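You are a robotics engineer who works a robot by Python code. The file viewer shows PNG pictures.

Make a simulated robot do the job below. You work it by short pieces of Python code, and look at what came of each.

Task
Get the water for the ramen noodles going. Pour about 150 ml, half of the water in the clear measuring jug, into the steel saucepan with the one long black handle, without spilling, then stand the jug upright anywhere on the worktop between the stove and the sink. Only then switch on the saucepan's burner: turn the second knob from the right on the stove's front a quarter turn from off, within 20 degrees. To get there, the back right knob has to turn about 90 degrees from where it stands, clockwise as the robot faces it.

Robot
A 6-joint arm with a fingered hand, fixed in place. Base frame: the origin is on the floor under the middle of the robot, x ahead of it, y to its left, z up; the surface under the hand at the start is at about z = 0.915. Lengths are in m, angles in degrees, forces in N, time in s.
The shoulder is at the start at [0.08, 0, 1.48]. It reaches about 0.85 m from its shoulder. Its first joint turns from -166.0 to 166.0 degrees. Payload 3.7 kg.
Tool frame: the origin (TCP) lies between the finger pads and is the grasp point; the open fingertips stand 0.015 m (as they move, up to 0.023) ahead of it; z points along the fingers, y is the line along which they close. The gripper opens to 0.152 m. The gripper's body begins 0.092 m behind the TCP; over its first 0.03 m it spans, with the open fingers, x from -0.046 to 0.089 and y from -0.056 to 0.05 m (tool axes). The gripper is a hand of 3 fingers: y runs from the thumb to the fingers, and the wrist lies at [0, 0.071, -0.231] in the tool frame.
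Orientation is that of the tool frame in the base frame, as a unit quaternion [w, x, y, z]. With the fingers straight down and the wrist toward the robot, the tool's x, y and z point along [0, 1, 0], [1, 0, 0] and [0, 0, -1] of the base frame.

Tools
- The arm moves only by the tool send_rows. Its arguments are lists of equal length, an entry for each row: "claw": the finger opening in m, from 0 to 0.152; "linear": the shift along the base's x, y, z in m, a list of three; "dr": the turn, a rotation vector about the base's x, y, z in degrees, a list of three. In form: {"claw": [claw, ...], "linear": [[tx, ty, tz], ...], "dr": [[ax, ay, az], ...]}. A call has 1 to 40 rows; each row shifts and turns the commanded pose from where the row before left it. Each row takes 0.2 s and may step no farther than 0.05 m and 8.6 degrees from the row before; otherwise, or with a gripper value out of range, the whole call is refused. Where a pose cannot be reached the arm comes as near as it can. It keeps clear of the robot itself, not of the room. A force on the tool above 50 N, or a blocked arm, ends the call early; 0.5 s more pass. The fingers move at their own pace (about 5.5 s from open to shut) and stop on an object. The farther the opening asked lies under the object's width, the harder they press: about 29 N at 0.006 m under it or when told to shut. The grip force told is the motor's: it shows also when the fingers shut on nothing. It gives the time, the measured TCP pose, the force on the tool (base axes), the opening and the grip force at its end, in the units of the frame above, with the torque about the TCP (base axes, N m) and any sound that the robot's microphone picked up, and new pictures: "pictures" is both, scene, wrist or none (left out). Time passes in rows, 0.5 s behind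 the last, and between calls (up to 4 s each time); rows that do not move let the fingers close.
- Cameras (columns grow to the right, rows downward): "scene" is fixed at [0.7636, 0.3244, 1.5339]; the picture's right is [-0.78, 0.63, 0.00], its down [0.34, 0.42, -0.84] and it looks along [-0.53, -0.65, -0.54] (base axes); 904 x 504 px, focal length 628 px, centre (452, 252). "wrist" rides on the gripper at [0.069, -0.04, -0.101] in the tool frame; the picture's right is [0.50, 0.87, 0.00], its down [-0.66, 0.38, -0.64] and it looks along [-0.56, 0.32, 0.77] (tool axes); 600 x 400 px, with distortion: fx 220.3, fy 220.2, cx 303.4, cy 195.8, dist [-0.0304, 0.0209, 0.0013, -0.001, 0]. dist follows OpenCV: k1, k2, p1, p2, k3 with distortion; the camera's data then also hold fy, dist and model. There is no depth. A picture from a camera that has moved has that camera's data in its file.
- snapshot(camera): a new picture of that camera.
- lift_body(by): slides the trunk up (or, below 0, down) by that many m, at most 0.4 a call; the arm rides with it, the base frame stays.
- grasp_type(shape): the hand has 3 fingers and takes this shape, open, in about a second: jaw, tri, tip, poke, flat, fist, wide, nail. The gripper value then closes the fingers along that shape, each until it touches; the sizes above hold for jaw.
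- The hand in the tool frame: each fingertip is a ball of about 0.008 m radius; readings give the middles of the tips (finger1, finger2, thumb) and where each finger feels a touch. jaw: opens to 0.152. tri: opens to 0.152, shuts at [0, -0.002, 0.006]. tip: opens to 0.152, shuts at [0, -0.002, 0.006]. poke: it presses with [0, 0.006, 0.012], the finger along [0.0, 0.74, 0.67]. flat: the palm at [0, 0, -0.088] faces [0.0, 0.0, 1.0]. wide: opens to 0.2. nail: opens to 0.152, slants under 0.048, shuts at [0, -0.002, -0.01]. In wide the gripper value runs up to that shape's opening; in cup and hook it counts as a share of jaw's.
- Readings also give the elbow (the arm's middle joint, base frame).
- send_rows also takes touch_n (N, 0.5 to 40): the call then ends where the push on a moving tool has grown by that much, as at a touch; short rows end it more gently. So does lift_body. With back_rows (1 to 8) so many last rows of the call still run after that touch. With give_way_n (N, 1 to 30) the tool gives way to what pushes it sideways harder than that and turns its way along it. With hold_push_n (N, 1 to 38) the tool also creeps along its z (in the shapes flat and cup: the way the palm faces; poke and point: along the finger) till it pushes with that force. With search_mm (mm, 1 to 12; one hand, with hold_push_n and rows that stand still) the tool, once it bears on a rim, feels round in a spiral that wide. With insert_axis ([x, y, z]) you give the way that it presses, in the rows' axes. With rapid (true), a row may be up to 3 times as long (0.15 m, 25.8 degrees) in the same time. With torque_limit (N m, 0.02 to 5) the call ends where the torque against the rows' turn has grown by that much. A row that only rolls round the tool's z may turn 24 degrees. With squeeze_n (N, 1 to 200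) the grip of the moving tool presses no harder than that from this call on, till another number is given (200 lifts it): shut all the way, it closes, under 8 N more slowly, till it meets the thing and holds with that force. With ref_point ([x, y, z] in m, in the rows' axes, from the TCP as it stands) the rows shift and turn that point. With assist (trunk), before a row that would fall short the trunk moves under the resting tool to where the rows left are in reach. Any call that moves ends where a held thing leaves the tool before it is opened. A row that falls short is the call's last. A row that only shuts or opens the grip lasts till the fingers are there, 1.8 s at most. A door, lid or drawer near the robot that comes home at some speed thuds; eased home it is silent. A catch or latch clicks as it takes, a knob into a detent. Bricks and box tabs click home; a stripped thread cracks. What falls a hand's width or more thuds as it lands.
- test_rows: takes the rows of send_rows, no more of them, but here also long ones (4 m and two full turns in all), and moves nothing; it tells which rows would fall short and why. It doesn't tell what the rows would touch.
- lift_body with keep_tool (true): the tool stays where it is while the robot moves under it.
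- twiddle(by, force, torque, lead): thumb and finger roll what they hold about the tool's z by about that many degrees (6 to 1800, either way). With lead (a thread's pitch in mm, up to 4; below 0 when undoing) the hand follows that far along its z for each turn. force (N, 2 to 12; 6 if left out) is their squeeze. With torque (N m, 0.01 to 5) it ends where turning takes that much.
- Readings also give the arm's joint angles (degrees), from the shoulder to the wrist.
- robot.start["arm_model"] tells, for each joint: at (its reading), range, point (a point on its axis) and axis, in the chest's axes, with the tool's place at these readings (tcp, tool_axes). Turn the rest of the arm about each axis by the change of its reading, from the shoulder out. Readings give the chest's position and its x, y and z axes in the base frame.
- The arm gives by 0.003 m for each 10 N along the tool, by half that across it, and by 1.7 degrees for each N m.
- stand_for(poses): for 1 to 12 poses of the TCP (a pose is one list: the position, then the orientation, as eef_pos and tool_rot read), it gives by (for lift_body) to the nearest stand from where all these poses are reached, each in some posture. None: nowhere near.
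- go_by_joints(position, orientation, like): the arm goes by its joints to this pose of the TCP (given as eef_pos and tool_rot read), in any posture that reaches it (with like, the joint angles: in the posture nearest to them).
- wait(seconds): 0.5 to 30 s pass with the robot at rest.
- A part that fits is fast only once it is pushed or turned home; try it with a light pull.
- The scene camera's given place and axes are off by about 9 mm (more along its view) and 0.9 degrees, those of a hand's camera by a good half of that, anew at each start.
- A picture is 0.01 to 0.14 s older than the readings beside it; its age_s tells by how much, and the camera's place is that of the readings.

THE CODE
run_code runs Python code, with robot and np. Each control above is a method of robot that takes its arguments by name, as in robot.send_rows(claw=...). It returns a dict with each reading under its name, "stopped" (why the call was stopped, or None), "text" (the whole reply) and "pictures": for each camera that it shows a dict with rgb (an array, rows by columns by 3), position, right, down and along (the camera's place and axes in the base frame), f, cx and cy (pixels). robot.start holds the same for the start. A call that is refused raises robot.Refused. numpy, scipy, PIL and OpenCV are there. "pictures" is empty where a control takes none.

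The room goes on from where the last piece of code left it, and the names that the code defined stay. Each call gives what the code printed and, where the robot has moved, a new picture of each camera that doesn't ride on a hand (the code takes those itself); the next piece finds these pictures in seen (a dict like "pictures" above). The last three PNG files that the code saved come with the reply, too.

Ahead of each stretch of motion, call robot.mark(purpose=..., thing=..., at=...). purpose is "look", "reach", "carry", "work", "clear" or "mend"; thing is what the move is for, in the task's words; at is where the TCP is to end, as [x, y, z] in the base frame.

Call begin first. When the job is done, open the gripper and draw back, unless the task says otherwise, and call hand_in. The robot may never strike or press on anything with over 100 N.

Request:
begin()

```text
The code runs in /workdir/runs/start0.
t: 0.0
eef_pos: [0.2643, -0.5352, 1.1736]
tool_rot: [0.0, 0.706, 0.708, -0.001]
wrist_force: [0.2, 0.5, 0.3]
torque: [0.03, 0.04, 0.01]
width: 0.1519
grasp_force: 0.1
shape: jaw
fingertips: [[0.0729, 0.0423, 0.0056], [-0.0723, 0.0419, 0.0056], [0.0004, -0.0846, 0.0057]]
joint angles: [64.5, 68.0, 0.0, 33.9, -39.9, -115.2, -77.8]
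elbow: [0.2211, -0.3001, 1.3842]
trunk travel left (down, up): [-0.84, 0.0]
chest position: [0.0008, -0.0001, 1.479]
chest axes: [[1.0, 0.0, 0.0], [0.0, 1.0, 0.0002], [0.0, -0.0002, 1.0]]
at 0 s; pictures: scene
```

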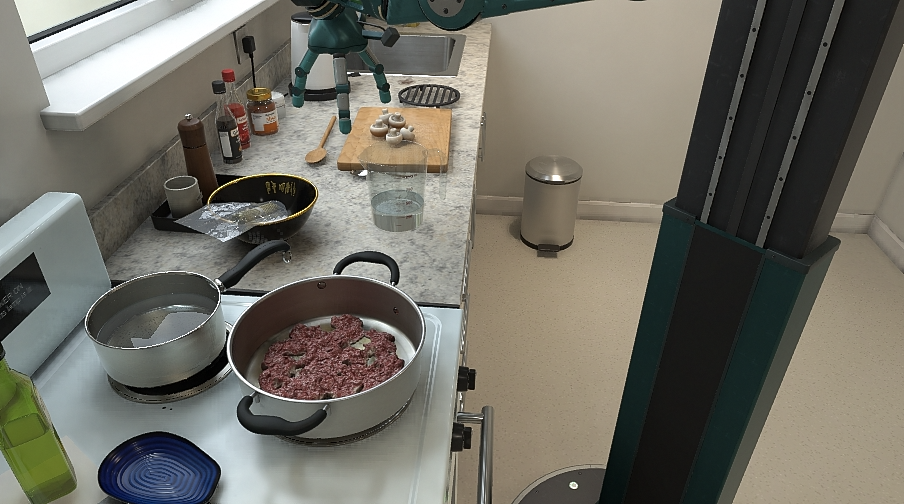

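```python
import json
from PIL import Image
s=robot.start
for k,v in s.items():
    if k not in('pictures',):
        print(k, v)
print(s['pictures'].keys())
def save(p,name,scale=1,crop=None):
    im=Image.fromarray(np.asarray(p['rgb']).astype(np.uint8))
    if crop: im=im.crop(crop)
    if scale!=1: im=im.resize((int(im.width*scale),int(im.height*scale)),Image.LANCZOS)
    im.save(name)
w=robot.snapshot(camera='wrist')
print(w['text'])
W0=w['pictures']['wrist']
print({k:v for k,v in W0.items() if k!='rgb'})
save(W0,'w0.png',2)
sc=robot.snapshot(camera='scene')['pictures']['scene']
print({k:v for k,v in sc.items() if k!='rgb'})
S0=sc
save(S0,'s0.png',2)
```

```text
stopped None
text t: 0.0
eef_pos: [0.2643, -0.5352, 1.1736]
tool_rot: [0.0, 0.706, 0.708, -0.001]
wrist_force: [0.2, 0.5, 0.3]
torque: [0.03, 0.04, 0.01]
width: 0.1519
grasp_force: 0.1
shape: jaw
fingertips: [[0.0729, 0.0423, 0.0056], [-0.0723, 0.0419, 0.0056], [0.0004, -0.0846, 0.0057]]
joint angles: [64.5, 68.0, 0.0, 33.9, -39.9, -115.2, -77.8]
elbow: [0.2211, -0.3001, 1.3842]
trunk travel left (down, up): [-0.84, 0.0]
chest position: [0.0008, -0.0001, 1.479]
chest axes: [[1.0, 0.0, 0.0], [0.0, 1.0, 0.0002], [0.0, -0.0002, 1.0]]
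t 0.0
eef_pos [0.2643, -0.5352, 1.1736]
tool_rot [0.0, 0.706, 0.708, -0.001]
wrist_force [0.2, 0.5, 0.3]
torque [0.03, 0.04, 0.01]
width 0.1519
grasp_force 0.1
shape jaw
fingertips [[0.0729, 0.0423, 0.0056], [-0.0723, 0.0419, 0.0056], [0.0004, -0.0846, 0.0057]]
joint angles [64.5, 68.0, 0.0, 33.9, -39.9, -115.2, -77.8]
elbow [0.2211, -0.3001, 1.3842]
trunk travel left (down, up) [-0.84, 0.0]
chest position [0.0008, -0.0001, 1.479]
chest axes [[1.0, 0.0, 0.0], [0.0, 1.0, 0.0002], [0.0, -0.0002, 1.0]]
arm_model {'at': [64.54, 67.96, 0.0, 33.87, -39.95, -115.17, -77.84], 'range': [[-164.0, 164.0], [-66.0, 124.0], [0.0, 0.0], [2.0, 147.0], [-164.0, 164.0], [-115.0, 55.0], [-172.0, 172.0]], 'point': [[0.08, 0.0003, 0.0983], [0.08, 0.0003, 0.0001], [0.1208, -0.0854, -0.0383], [0.2216, -0.2972, -0.0954], [0.26, -0.3777, -0.1126], [0.3349, -0.535, -0.0761], [0.2899, -0.5352, -0.1297]], 'axis': [[0.0, -0.0002, -1.0], [-0.9029, -0.4299, 0.0001], [0.0, 0.0, 0.0], [-0.9029, -0.4299, 0.0001], [0.4208, -0.8837, 0.2052], [-0.7488, -0.2106, 0.6285], [-0.6425, -0.0026, -0.7663]], 'slides': [False, False, False, False, False, False, False], 'tcp': [0.2642, -0.5356, -0.3067], 'tool_axes': [[-0.0016, 1.0, -0.0021], [1.0, 0.0016, 0.0004], [0.0004, -0.0021, -1.0]]}
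dict_keys(['scene', 'wrist'])
taken
{'position': array([ 0.2248, -0.4675,  1.2741]), 'right': array([8.656e-01, 5.007e-01, 2.000e-04]), 'down': array([ 0.3823, -0.6611,  0.6456]), 'along': array([ 0.3234, -0.5588, -0.7636]), 'f': 220.3, 'cx': 303.4, 'cy': 195.8, 'fy': 220.2, 'dist': array([-0.0304,  0.0209,  0.0013, -0.001 ,  0.    ]), 'model': 'radial', 'age_s': 0.026}
{'position': array([0.7636, 0.3244, 1.5339]), 'right': array([-0.7775,  0.6288,  0.    ]), 'down': array([ 0.3406,  0.4212, -0.8406]), 'along': array([-0.5286, -0.6536, -0.5417]), 'f': 628.3, 'cx': 452.0, 'cy': 252.0, 'age_s': 0.096}
at 0 s; pictures: w0.png, s0.png
```

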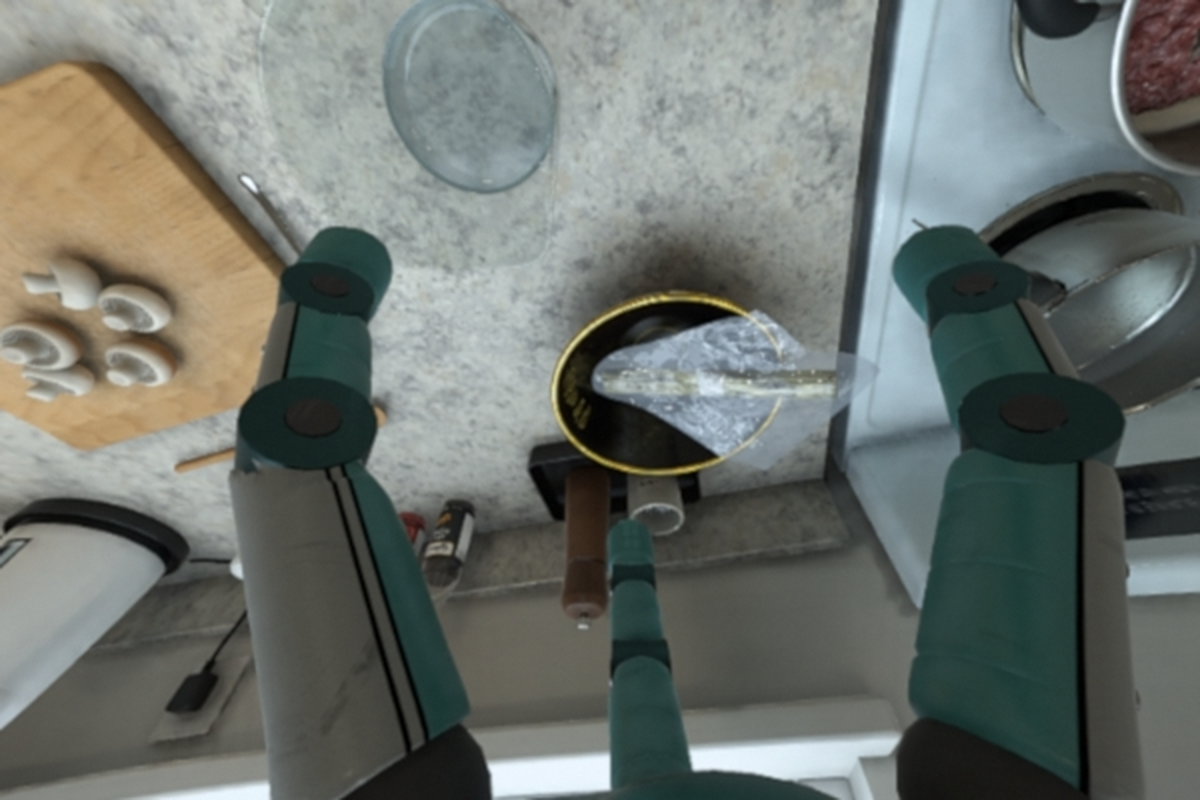

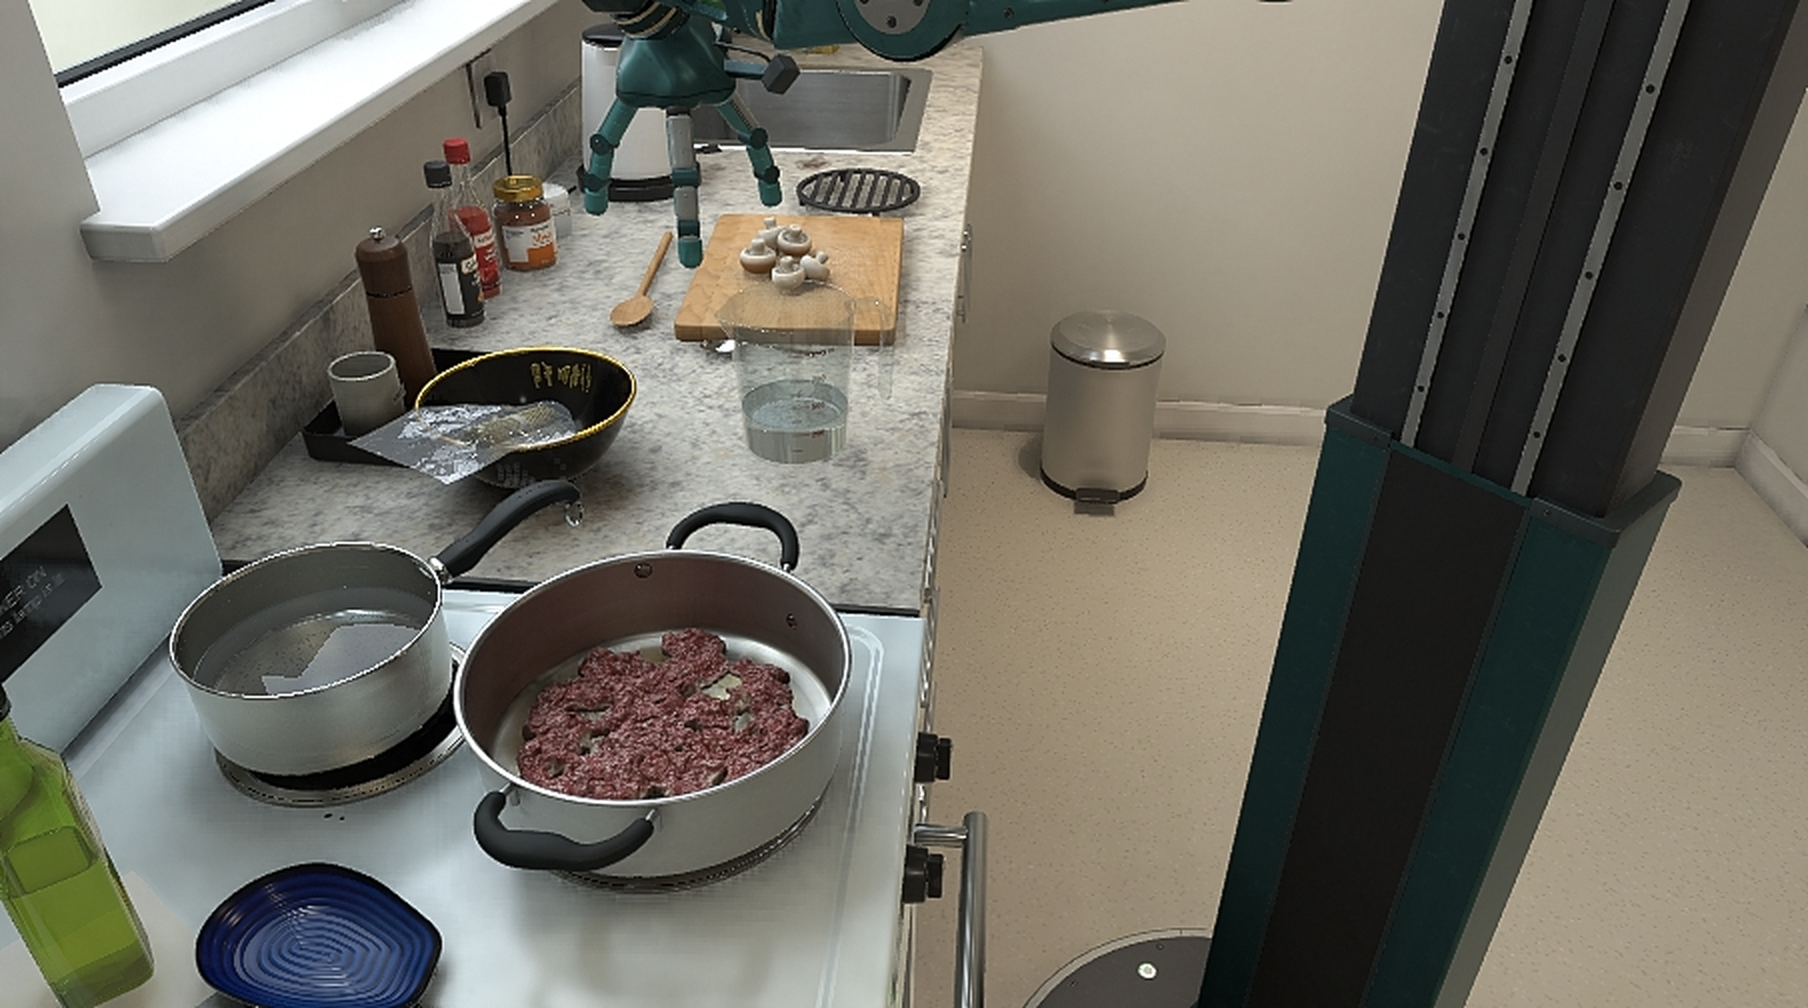

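```python
import cv2
from scipy.spatial.transform import Rotation as Rot
np.set_printoptions(precision=4,suppress=True)
def ray(p,u,v):
    if 'dist' in p and p.get('dist') is not None:
        K=np.array([[p['f'],0,p['cx']],[0,p.get('fy',p['f']),p['cy']],[0,0,1]])
        xy=cv2.undistortPoints(np.array([[[u,v]]],float),K,np.array(p['dist'],float))[0,0]
    else:
        xy=np.array([(u-p['cx'])/p['f'],(v-p['cy'])/p['f']])
    d=np.array(p['along'])+xy[0]*np.array(p['right'])+xy[1]*np.array(p['down'])
    return np.array(p['position']),d/np.linalg.norm(d)
def onz(p,u,v,z):
    o,d=ray(p,u,v); return o+d*(z-o[2])/d[2]
def proj(p,X):
    X=np.atleast_2d(X)-np.array(p['position'])
    c=np.stack([X@np.array(p['right']),X@np.array(p['down']),X@np.array(p['along'])],1)
    if 'dist' in p and p.get('dist') is not None:
        K=np.array([[p['f'],0,p['cx']],[0,p.get('fy',p['f']),p['cy']],[0,0,1]])
        return cv2.projectPoints(c,np.zeros(3),np.zeros(3),K,np.array(p['dist'],float))[0][:,0]
    return np.stack([p['cx']+p['f']*c[:,0]/c[:,2],p['cy']+p['f']*c[:,1]/c[:,2]],1)
def tri(*rs):
    A=np.zeros((3,3));b=np.zeros(3)
    for o,d in rs:
        M=np.eye(3)-np.outer(d,d);A+=M;b+=M@o
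    X=np.linalg.solve(A,b)
    return X,[np.linalg.norm(np.cross(X-o,d)) for o,d in rs]
def zoom(p,name,crop,scale,grid=10,gain=None):
    from PIL import ImageDraw
    a=np.asarray(p['rgb']).astype(np.uint8)
    im=Image.fromarray(a).crop(crop)
    if gain:
        b=np.asarray(im).astype(float); b=(b-gain[0])*255/(gain[1]-gain[0]); im=Image.fromarray(np.clip(b,0,255).astype(np.uint8))
    im=im.resize((im.width*scale,im.height*scale),Image.BICUBIC)
    d=ImageDraw.Draw(im)
    for x in range((crop[0]//grid+1)*grid,crop[2],grid):
        X=(x-crop[0]+.5)*scale; d.line([(X,0),(X,6)],fill=(255,0,0)); d.text((X-8,7),str(x),fill=(255,0,0))
    for y in range((crop[1]//grid+1)*grid,crop[3],grid):
        Y=(y-crop[1]+.5)*scale; d.line([(0,Y),(6,Y)],fill=(255,0,0)); d.text((7,Y-5),str(y),fill=(255,0,0))
    im.save(name); return im
def avg(cam,n=8):
    ps=[robot.snapshot(camera=cam)['pictures'][cam] for i in range(n)]
    p=dict(ps[-1]); p['rgb']=np.mean([np.asarray(q['rgb']).astype(float) for q in ps],0); return p
SA=avg('scene'); WA=avg('wrist')
zoom(SA,'a.png',(340,125,470,245),9)
zoom(WA,'b.png',(110,0,310,150),6)
zoom(SA,'c.png',(420,340,520,504),7)
for uv in [(459,308),(469,220),(476,150),(489,30)]:
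    print(uv,onz(S0,*uv,0.915))
for uv in [(459,305),(300,294),(113,281)]:
    print(uv,onz(S0,*uv,0.915))
```

```text
(459, 308) [ 0.2548 -0.2869  0.915 ]
(469, 220) [ 0.0602 -0.4919  0.915 ]
(476, 150) [-0.1735 -0.7416  0.915 ]
(489, 30) [-0.9936 -1.6116  0.915 ]
(459, 305) [ 0.2498 -0.2929  0.915 ]
(300, 294) [ 0.4347 -0.4805  0.915 ]
(113, 281) [ 0.664  -0.7134  0.915 ]
at 0 s; pictures: a.png, b.png, c.png
```

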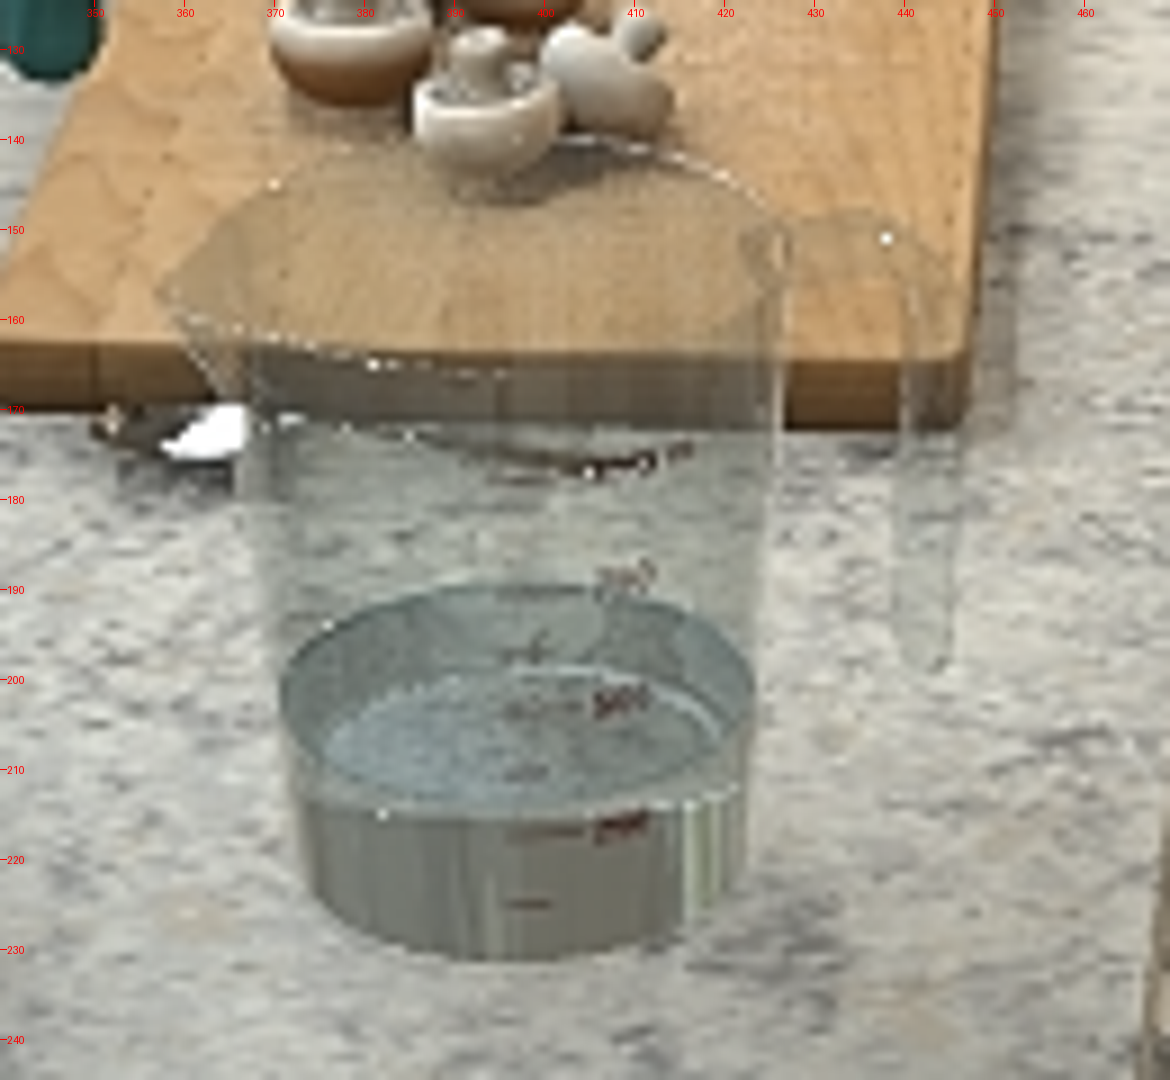

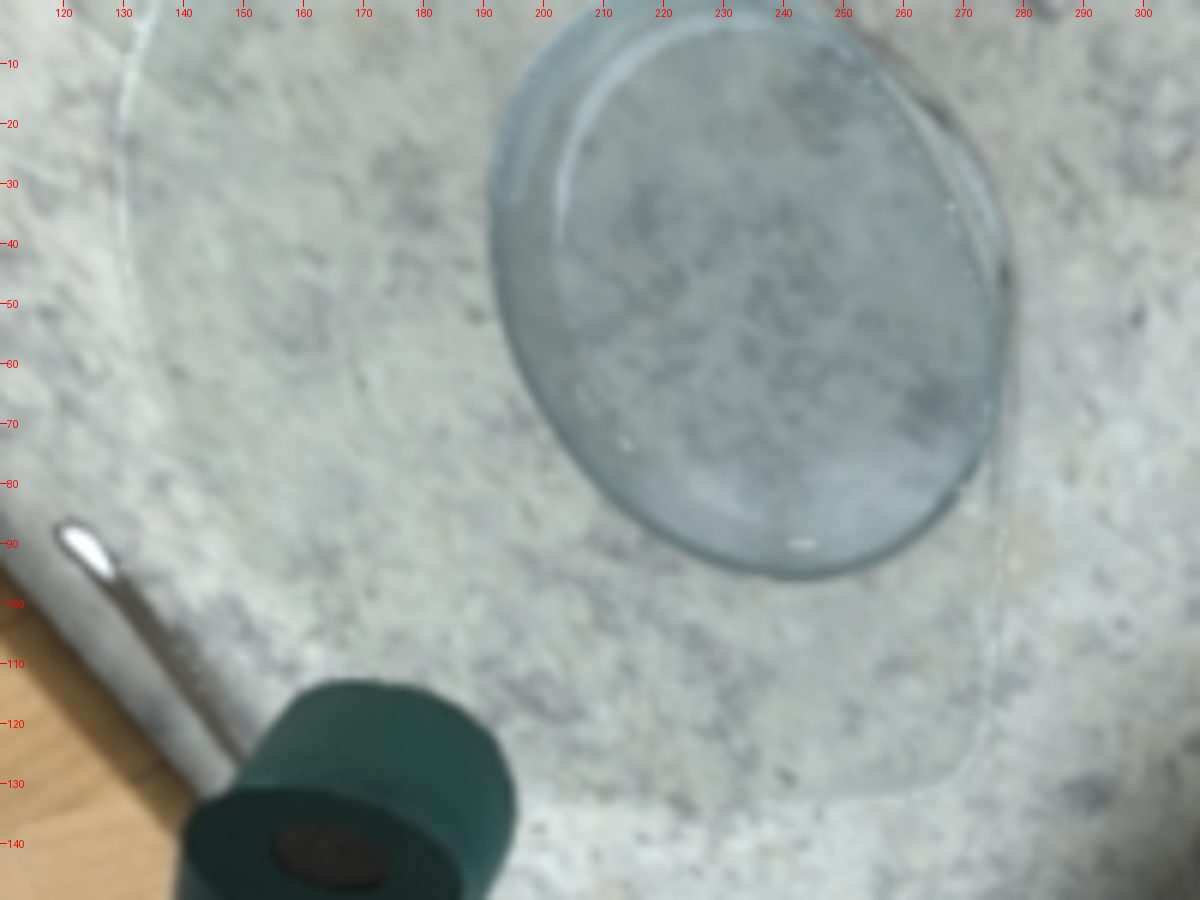

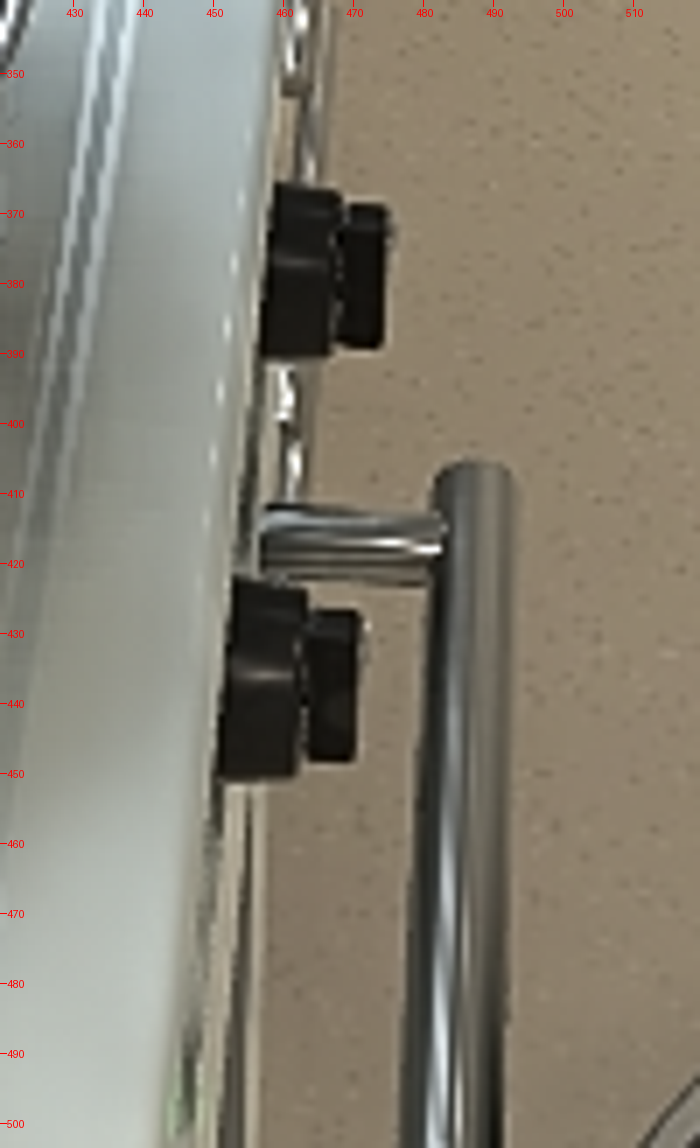

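```python
from PIL import ImageDraw
def q2R(q): return Rot.from_quat([q[1],q[2],q[3],q[0]]).as_matrix()
def R2q(R):
    q=Rot.from_matrix(R).as_quat(); return [float(q[3]),float(q[0]),float(q[1]),float(q[2])]
def zoomo(p,name,crop,scale,pts=(),lines=(),grid=10,gain=None):
    im=zoom(p,name,crop,scale,grid,gain); d=ImageDraw.Draw(im)
    f=lambda uv:((uv[0]-crop[0]+.5)*scale,(uv[1]-crop[1]+.5)*scale)
    for X in pts:
        x,y=f(proj(p,X)[0]); d.ellipse([x-3,y-3,x+3,y+3],outline=(255,0,255))
    for L in lines:
        for uv in proj(p,np.array(L)):
            x,y=f(uv); d.ellipse([x-1,y-1,x+1,y+1],fill=(255,0,0))
    im.save(name)
P0=np.array(s['eef_pos']);R0=q2R(s['tool_rot'])
tips=[P0+R0@np.array(t) for t in s['fingertips']]
print(proj(SA,np.array(tips)),proj(WA,np.array(tips)))
zoomo(SA,'a.png',(270,0,470,150),7,tips)
zoomo(SA,'b.png',(130,60,340,290),5)
zoomo(WA,'c.png',(0,0,600,400),3,tips,grid=20)
```

```text
[[360.3834 133.9084]
 [313.9659 107.8438]
 [401.1807 103.0552]] [[455.5524 110.9468]
 [304.0516 261.2257]
 [150.7235 110.0649]]
at 0 s; pictures: a.png, b.png, c.png
```

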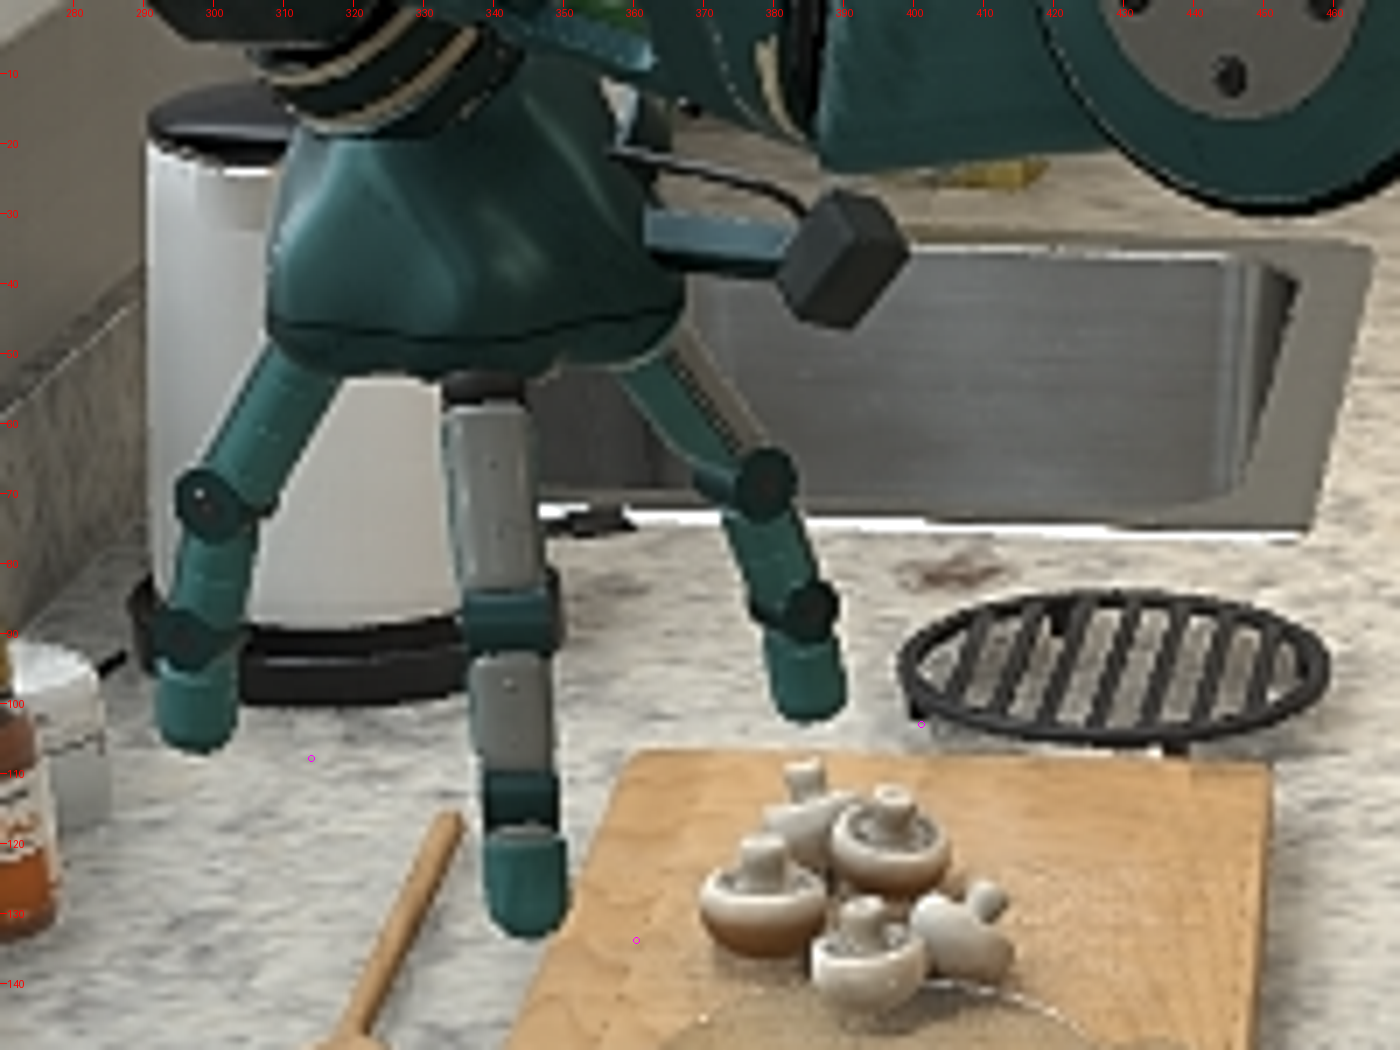

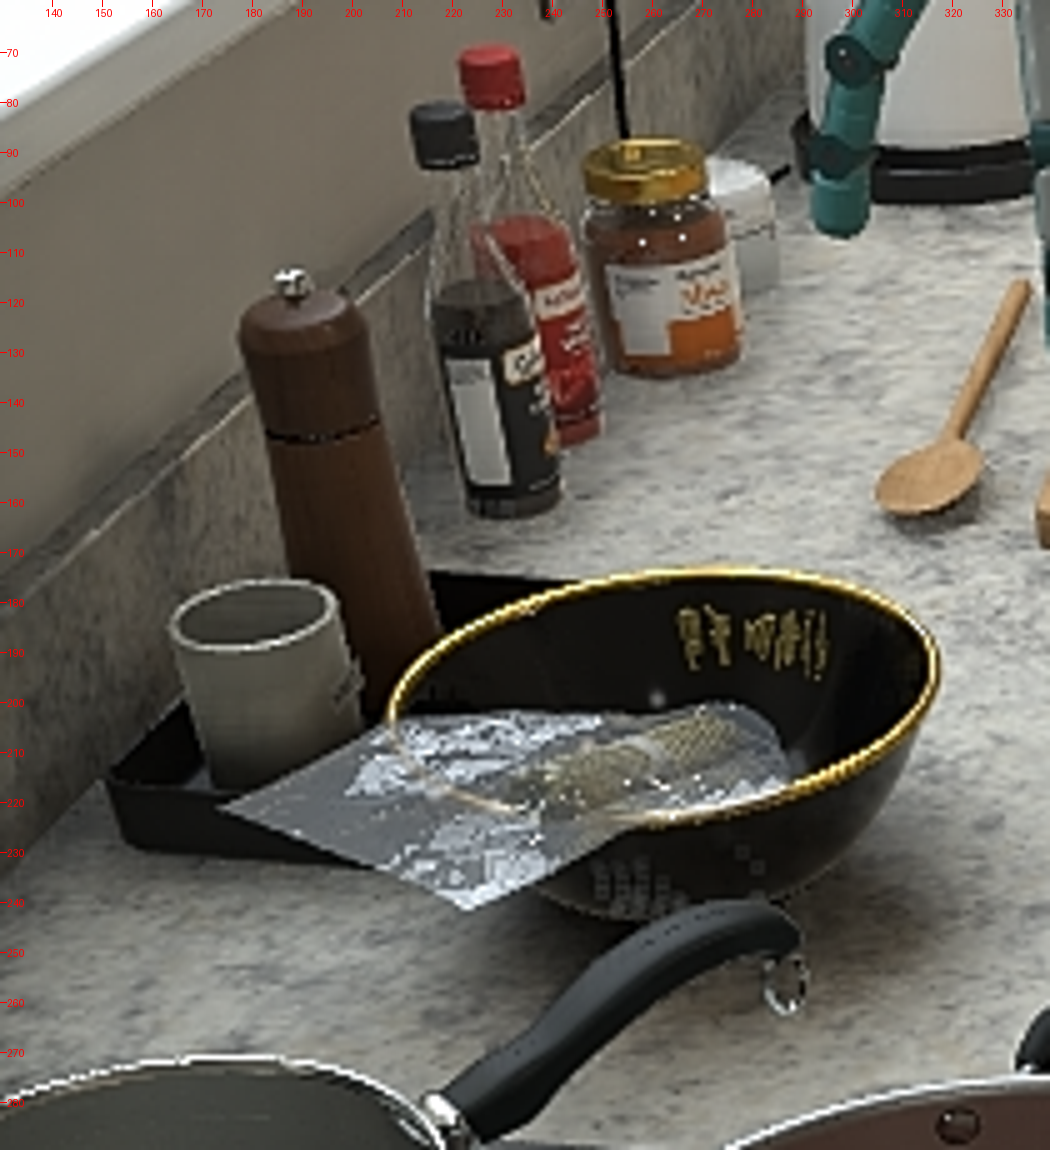

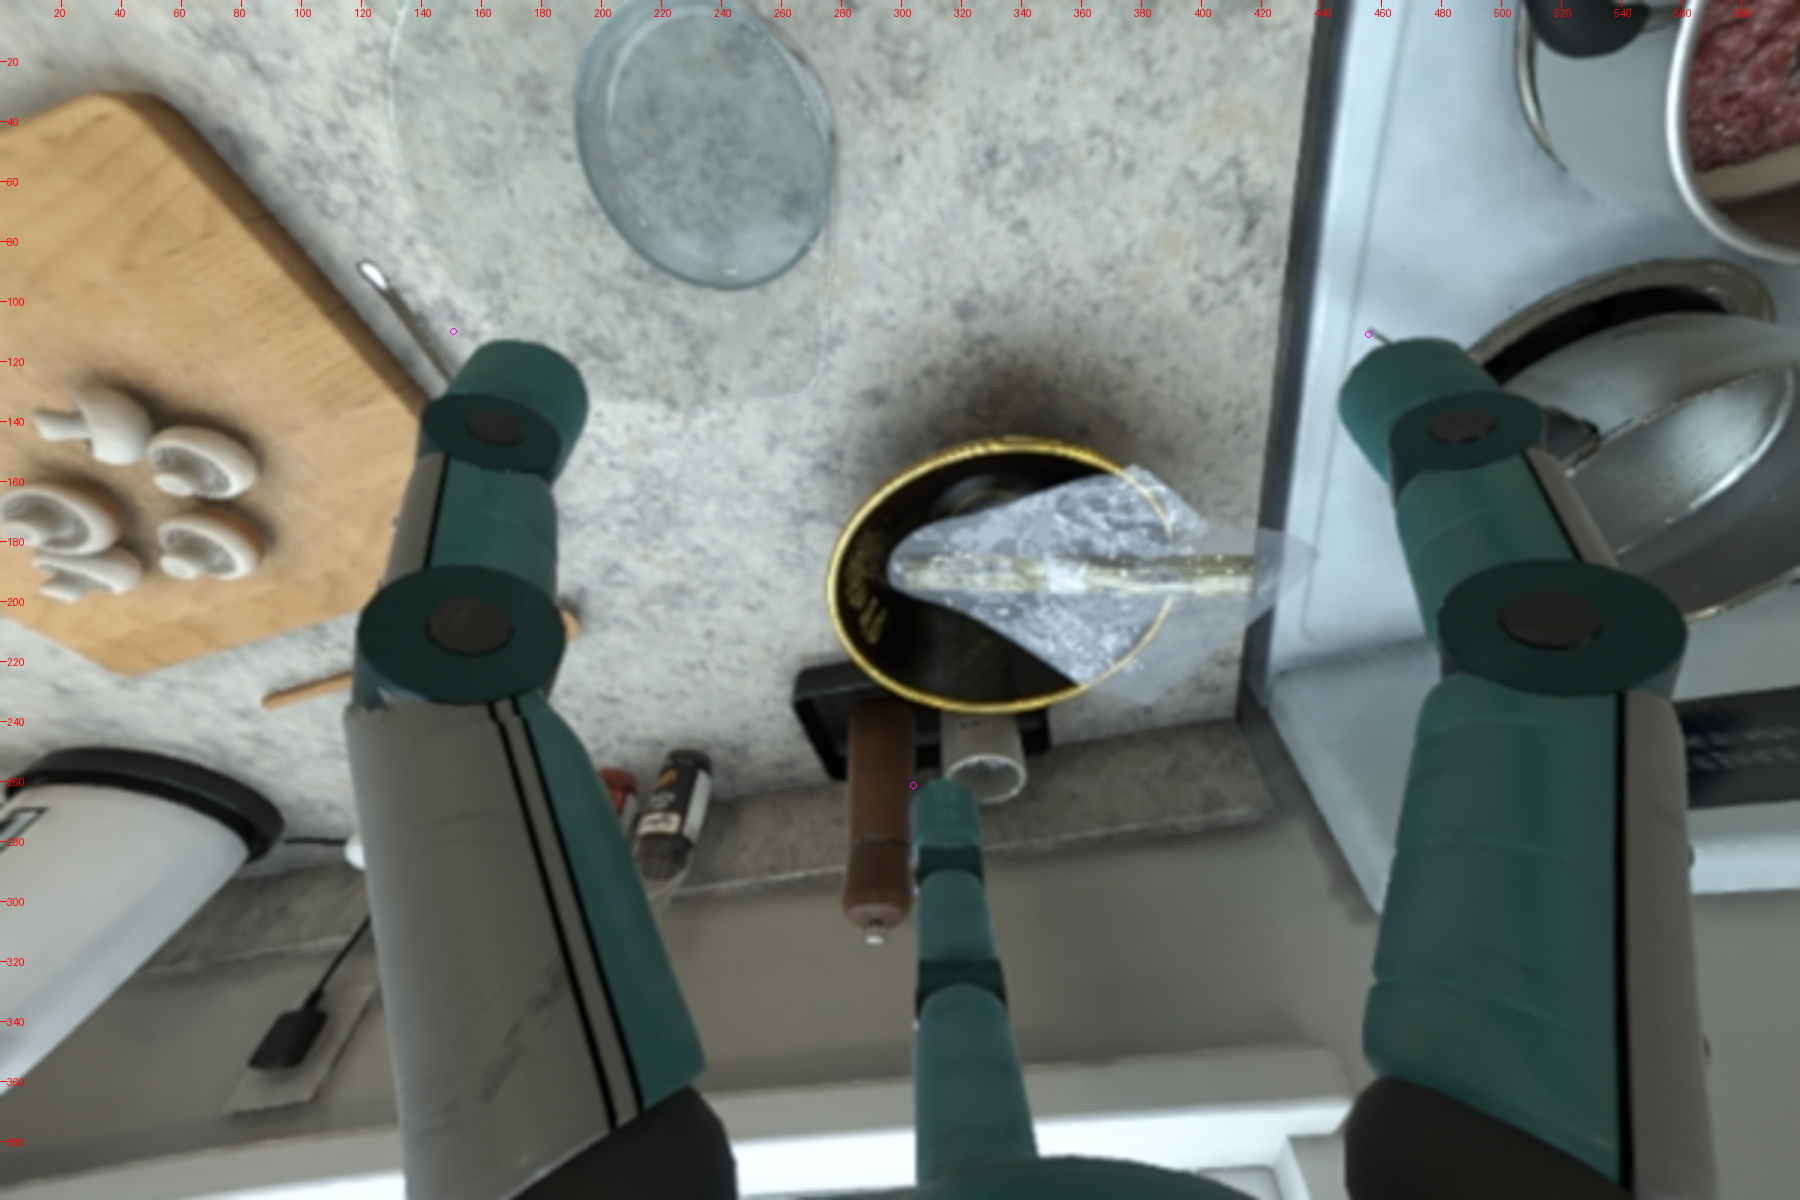

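```python
g=cv2.cvtColor(SA['rgb'].astype(np.uint8),cv2.COLOR_RGB2GRAY)
lsd=cv2.createLineSegmentDetector()
L=lsd.detect(g)[0].reshape(-1,4)
L=[l for l in L if np.hypot(l[2]-l[0],l[3]-l[1])>55]
U=np.array([0.728,-0.686,0]);V=np.array([0.686,0.728,0]);Z=np.array([0,0,1.])
im=Image.fromarray(SA['rgb'].astype(np.uint8)).resize((1808,1008));d=ImageDraw.Draw(im)
for i,l in enumerate(L):
    n=np.cross(ray(SA,l[0],l[1])[1],ray(SA,l[2],l[3])[1]);n/=np.linalg.norm(n)
    print(i,np.round(l,1),np.round(np.degrees(np.arcsin([n@U,n@V,n@Z])),2))
    d.line(list(l*2+1),fill=(255,0,0)); d.text((l[0]+l[2],l[1]+l[3]),str(i),fill=(255,255,0))
im.save('a.png')
```

```text
0 [137.7  -0.5  28.1  44.3] [19.34 -0.04 70.66]
1 [598.  502.1 662.6 213. ] [-73.01  17.04  -0.74]
2 [591.7  -0.3 510.5  12.2] [  9.16 -11.83  74.96]
3 [674.1 204.3 721.7   0.3] [-72.15  17.89  -0.74]
4 [ 27.1  37.4 128.1  -2.7] [-18.76  -0.05 -71.24]
5 [442.6 502.3 454.7 399.4] [-85.46   0.86  -4.66]
6 [290.3  20.6 291.1  85.6] [71.96 16.58  7.04]
7 [ 49.8 293.6   0.8 340.8] [40.36 -0.21 49.66]
8 [ 47.6 190.7  -0.  226. ] [32.89 -0.07 57.12]
9 [834.8 250.8 731.7 502.3] [ 58.1  -31.93   0.69]
10 [705.7 223.1 765.7   0.3] [-68.96  21.07  -0.75]
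code4:10: RuntimeWarning: invalid value encountered in arcsin
  print(i,np.round(l,1),np.round(np.degrees(np.arcsin([n@U,n@V,n@Z])),2))
11 [476.2 501.9 480.8 420.6] [  nan  0.34 -0.82]
12 [ 82.3 129.3 277.8   0.2] [-29.81   0.03 -60.2 ]
13 [481.6 108.2 489.7  38. ] [-85.33   0.22  -4.87]
14 [102.3 257.2  80.1 194.9] [-52.11 -37.92  -0.14]
15 [761.6 248.  844.1   0.5] [-63.69  26.34  -0.71]
16 [493.3 408.1 491.2 501.9] [  nan  0.2  -1.13]
17 [ 78.8 113.  263.6  -0.6] [-28.04   0.1  -61.97]
18 [757.1   0.3 699.3 220.6] [ 69.58 -20.46   0.74]
19 [833.9   0.5 754.6 244.4] [ 64.35 -25.68   0.72]
20 [902.4  44.6 827.7 233.5] [ 59.1  -30.93   0.69]
21 [ 30.1 502.9  -1.4 446.8] [-39.09 -50.94  -0.52]
22 [439.2 325.6 419.8 463.2] [83.3   0.16  6.84]
23 [434.7 325.7 424.1 401.8] [83.12  0.56  6.99]
24 [399.3  31.3 454.4  33.4] [  1.07  13.73 -76.23]
25 [653.1 222.9 575.7 218.8] [ -0.86 -29.32  60.67]
26 [208.6   0.3  43.2  80.7] [22.84 -0.44 67.16]
27 [428.8 383.2 437.2 324.4] [-83.08  -0.24  -7.05]
28 [660.7 203.8 590.6 200.1] [ -0.97 -27.56  62.43]
29 [431.6 395.6 441.5 325.6] [-83.37   0.04  -6.77]
30 [ 34.   51.1 154.   -0.2] [-20.16   0.08 -69.85]
31 [768.9 368.  716.2 502.1] [ 59.43 -30.59   0.85]
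32 [ 84.1 326.4  34.4 382.2] [44.85 -0.13 45.16]
33 [ -2.4 261.9  78.3 196.8] [-35.17   0.16 -54.84]
34 [898.8   0.4 809.  238. ] [ 60.32 -29.7    0.7 ]
35 [805.4 274.3 769.1 367.3] [ 59.53 -30.5    0.74]
36 [734.7 234.5 805.6   0.6] [-66.2   23.83  -0.79]
37 [579.4 202.8 649.4 206.7] [  1.22  27.81 -62.16]
38 [ 42.   77.2 155.7  20.8] [-23.09  -0.08 -66.91]
at 0 s; pictures: a.png
```

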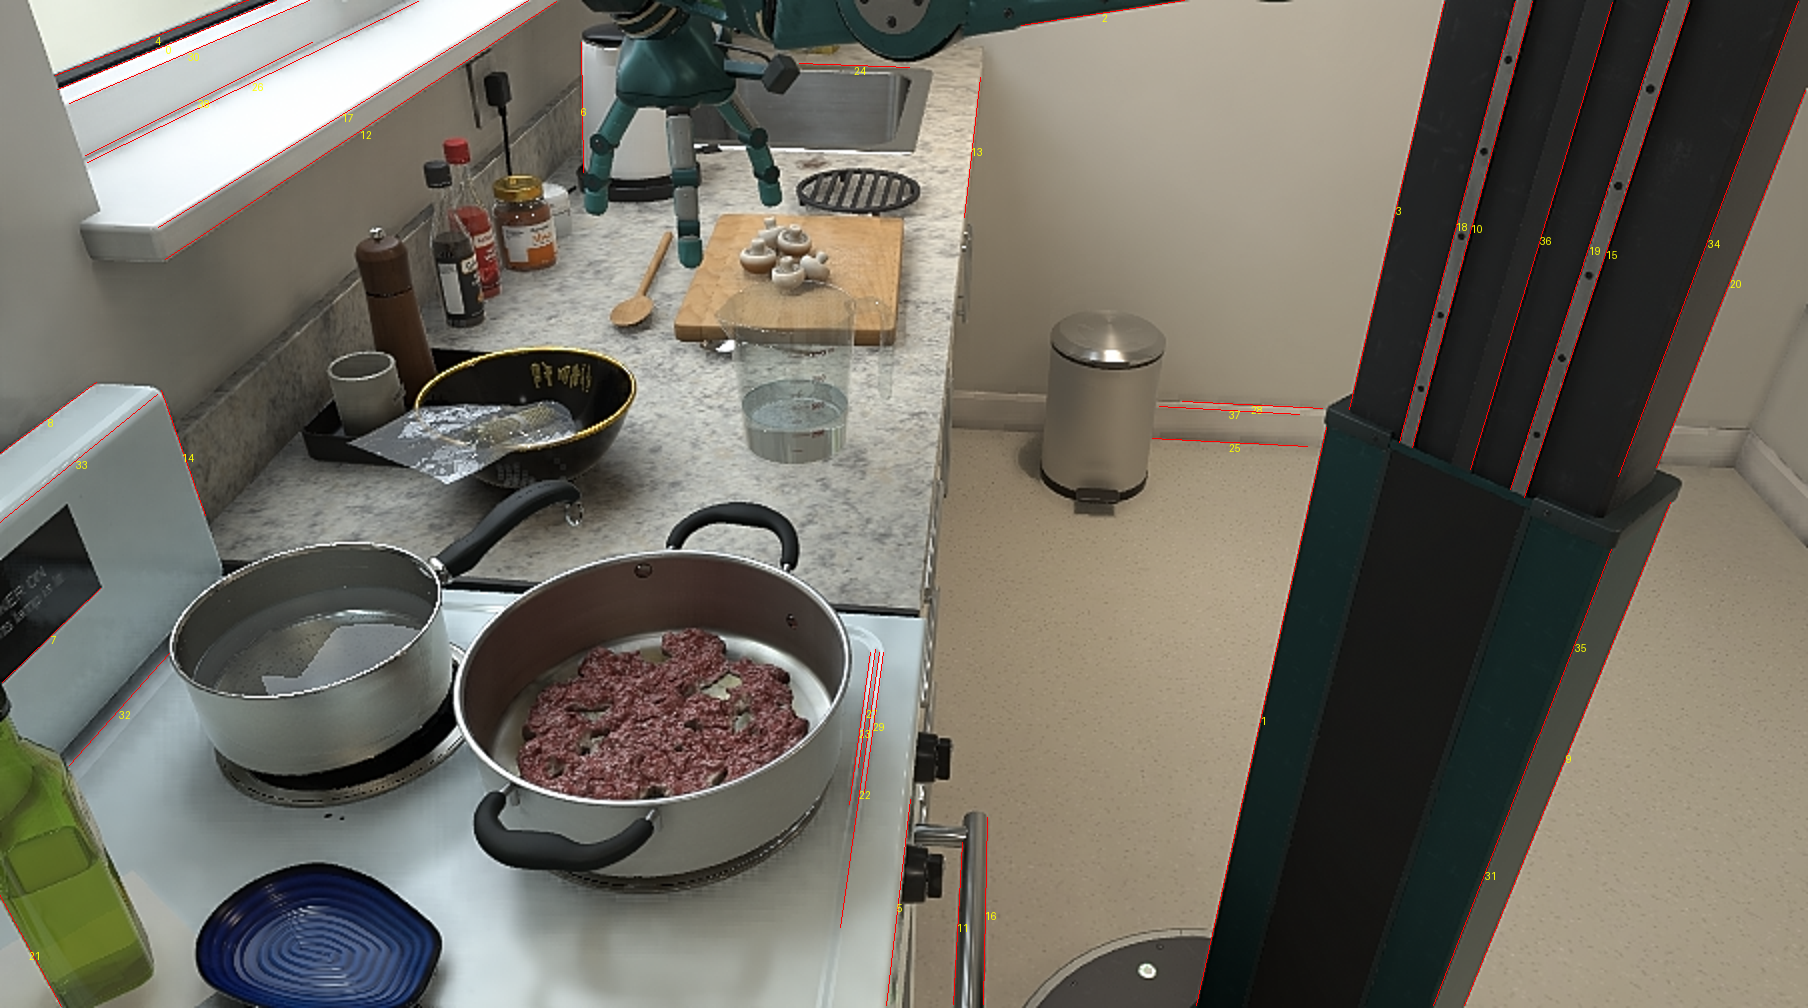

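```python
from scipy.optimize import least_squares
def camR(p): return np.stack([p['right'],p['down'],p['along']],1)
def corr(p,x):
    # correction in the camera's own frame
    R=camR(p); q=dict(p); q['position']=np.array(p['position'])+R@x[:3]
    R2=R@Rot.from_rotvec(x[3:6]).as_matrix(); q['right'],q['down'],q['along']=R2.T
    return q
LZ=[1,3,9,10,15,18,19,20,34,36];LV=[0,4,7,8,11,12,13,16,17,30,32,33,38];LU=[24,25,28,37]
views={'s':SA,'w0':WA}
tracks=[{'s':(187.3,115.5),'w0':(291,311.5)},{'s':(173,220.3),'w0':(382,234)},{'s':(223,241.3),'w0':(439,183.5)},
{'s':(333.8,116.5),'w0':(87.5,233.3)},{'s':(392.8,128.8),'w0':(55,162)},{'s':(378.5,120),'w0':(57,189)},{'s':(397,113),'w0':(4,176)},
{'s':(384.3,109),'w0':(18,198)},{'s':(410.5,127),'w0':(12,141)},{'s':(359.5,107),'w0':(42,224)},{'s':(180.3,182.3),'w0':(328,259)}]
zfix={3:(0.921,0.003)}
known=[('s',tips[0],(344.5,128.3),0.7),('s',tips[1],(297.7,102.5),0.7),('s',tips[2],(384.5,98),0.7),
('w0',tips[0],(468,130),4),('w0',tips[1],(314,269),3),('w0',tips[2],(172,131),4)]
def BA(verbose=True):
    def cams(x): return {k:corr(p,x[:6] if k[0]=='s' else x[6:12]) for k,p in views.items()}
    def res(x,show=False):
        C=cams(x);r=[]
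        r+=list(x[:3]/np.array([.007,.007,.012]))+list(x[3:6]/np.radians(.8))+list(x[6:9]/.005)+list(x[9:12]/np.radians(.5))
        a=x[12];U=np.array([np.cos(a),np.sin(a),0]);V=np.array([-np.sin(a),np.cos(a),0])
        for ids,D in((LZ,Z),(LV,V),(LU,U)):
            for i in ids:
                l=L[i];n=np.cross(ray(C['s'],l[0],l[1])[1],ray(C['s'],l[2],l[3])[1]);n/=np.linalg.norm(n)
                r.append(n@D/(0.25/np.hypot(l[2]-l[0],l[3]-l[1])))
        if show: print('lines',np.round(r[12:],1))
        for k,X,uv,sg in known:
            e=proj(C[k],X)[0]-uv; r+=list(e/sg)
            if show: print('known',k,e)
        for i,t in enumerate(tracks):
            X=x[13+3*i:16+3*i];es=[]
            for k,uv in t.items():
                e=proj(C[k],X)[0]-uv; r+=list(e/0.8); es.append((k,np.round(e,1).tolist()))
            if i in zfix: r.append((X[2]-zfix[i][0])/zfix[i][1])
            if show: print(i,X,es)
        return np.array(r)
    x0=np.r_[np.zeros(12),np.radians(-43.3),np.concatenate([tri(*[ray(views[k],*uv) for k,uv in t.items()])[0] for t in tracks])]
    o=least_squares(res,x0,loss='soft_l1',f_scale=2)
    res(o.x,verbose)
    sd=np.sqrt(np.diag(np.linalg.inv(o.jac.T@o.jac)))
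    print('scene',o.x[:3],np.degrees(o.x[3:6]),'wrist',o.x[6:9],np.degrees(o.x[9:12]),'yaw',np.degrees(o.x[12]))
    print('sd',sd[:13])
    return o.x
X=BA()
cS=X[:6];cW=X[6:12];yaw=X[12]
U=np.array([np.cos(yaw),np.sin(yaw),0]);V=np.array([-np.sin(yaw),np.cos(yaw),0])
SC=corr(SA,cS);WC=corr(WA,cW)
```

```text
lines [ 0.5  0.3 -0.   0.1  0.3 -0.2 -0.1 -0.1 -0.2 -0.9 -0.  -0.6 -0.5  0.1
  0.8 -0.6  0.1  2.7  0.5  0.4 -0.1  0.5 -1.2  1.  -0.4 -0.8  2.1]
known s [-0.3393  0.0184]
known s [-0.2975 -0.1204]
known s [0.3705 0.1438]
known w0 [-0.3787 -1.321 ]
known w0 [-0.8873 -0.3868]
known w0 [-1.8647 -3.0723]
0 [ 0.413  -0.8532  1.0974] [('s', [-0.0, -0.1]), ('w0', [0.0, -0.1])]
1 [ 0.5258 -0.6839  0.9859] [('s', [0.2, 0.2]), ('w0', [0.0, 0.3])]
2 [ 0.4974 -0.5354  1.0046] [('s', [0.1, 0.1]), ('w0', [0.0, 0.1])]
3 [-0.0314 -1.0888  0.9209] [('s', [0.1, 0.0]), ('w0', [0.0, 0.1])]
4 [-0.0295 -0.817   0.9723] [('s', [-0.5, 0.0]), ('w0', [-0.1, -0.2])]
5 [-0.0311 -0.8773  0.9755] [('s', [-0.4, -0.1]), ('w0', [-0.1, -0.2])]
6 [-0.0908 -0.8795  0.9786] [('s', [0.7, -0.1]), ('w0', [0.2, 0.3])]
7 [-0.0917 -0.9396  0.9712] [('s', [-0.3, -0.0]), ('w0', [-0.1, -0.2])]
8 [-0.077  -0.8076  0.9683] [('s', [0.5, -0.1]), ('w0', [0.1, 0.1])]
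9 [-0.1017 -1.0695  0.9367] [('s', [0.2, 0.1]), ('w0', [0.1, 0.2])]
10 [ 0.4694 -0.7962  0.9971] [('s', [0.0, 0.0]), ('w0', [0.0, 0.0])]
scene [-0.0006  0.0072 -0.0063] [-0.1069  1.5189  0.0454] wrist [-0.0086 -0.0084 -0.0027] [-0.3379  0.3001  0.1187] yaw -44.804743758046875
sd [0.0047 0.0021 0.0077 0.0011 0.0039 0.0026 0.0016 0.0016 0.0016 0.0046
 0.0051 0.0044 0.005 ]
at 0 s; pictures: none, as the robot has not moved
```

```python
def circ(c,r,n=120,z=None):
    t=np.linspace(0,2*np.pi,n,endpoint=False); return np.stack([c[0]+r*np.cos(t),c[1]+r*np.sin(t),np.full(n,c[2] if z is None else z)],1)
def cres(p,pts,c,r):
    uv=proj(p,circ(c,r,720)); out=[]
    for q in pts:
        dd=np.linalg.norm(uv-q,axis=1);i=dd.argmin();t=uv[(i+1)%720]-uv[i-1];t/=np.linalg.norm(t)
        e=q-uv[i]; out.append(t[0]*e[1]-t[1]*e[0])
    return out
wat_s=[(370.5,201.5),(423.5,202),(397,189.3),(397,215.3),(380,192),(415,192.7),(380,212.7),(414,212.7)]
wat_w=[(191,35),(193,20),(199,9),(207,1),(194,55),(201,71),(210,83),(225,92.5),(243,96.2),(258,92.5),(270,81),(275.5,65),(275.5,50),(270,33),(260,16.5),(250,7)]
bot_s=[(397,231.4),(385,230),(378,226.5),(410,229.7),(417,226)]
bot_w=[(273.5,30),(268,21),(277,42)]
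rim_s=[(370,145),(405,140),(410.5,141),(415,142),(420,144),(424,147),(427.3,152),(395,166),(381,165),(388,165.8),(378,141.5)]
rim_w=[(134.5,2),(131,14),(129.7,25),(130,36),(132,50),(138,72)]
def res(x):
    cx,cy,zw,rw,rb,zr,rr=x
    return np.r_[cres(SC,wat_s,(cx,cy,zw),rw),cres(WC,wat_w,(cx,cy,zw),rw),cres(SC,bot_s,(cx,cy,0.918),rb),cres(WC,bot_w,(cx,cy,0.918),rb),cres(SC,rim_s,(cx,cy,zr),rr),0.5*np.array(cres(WC,rim_w,(cx,cy,zr),rr))]
o=least_squares(res,[0.13,-0.58,0.96,0.05,0.048,1.06,0.056],diff_step=1e-4)
print(o.x,np.round(o.fun,1))
J=o.x
sp=tri(ray(SC,357,157.5),ray(WC,270,128));print('spout',sp,np.degrees(np.arctan2(*(sp[0][:2]-J[:2])[::-1])),np.linalg.norm(sp[0][:2]-J[:2]))
ls=[circ((J[0],J[1],J[2]),J[3]),circ((J[0],J[1],.918),J[4]),circ((J[0],J[1],J[5]),J[6])]
zoomo(SC,'a.png',(340,125,470,245),8,[sp[0]],ls)
zoomo(WC,'b.png',(110,0,310,150),6,[sp[0]],ls,gain=(110,220))
zoomo(SC,'c.png',(0,180,440,460),4,grid=20)
```

```text
[ 0.1628 -0.5394  0.96    0.0498  0.0467  1.0622  0.0571] [-0.9  1.7  0.6  0.5  0.7  0.7 -0.   1.7 -0.6  0.  -0.1  0.4 -0.6 -0.1
  0.6  0.1  0.1  0.7  0.7  0.2 -0.1 -1.  -1.  -1.  -2.1 -2.3 -2.7 -1.2
 -0.9  1.5  1.   1.4 -0.3  0.5  0.5  0.8  1.   1.1  2.1  0.4  0.2  0.2
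  0.3 -0.4 -0.6 -0.7 -0.8 -0.7  0. ]
spout (array([ 0.2304, -0.5571,  1.0647]), [np.float64(0.0004368861380145229), np.float64(0.000436886138014345)]) -14.716684906563872 0.06982194071978856
at 0 s; pictures: a.png, b.png, c.png
```

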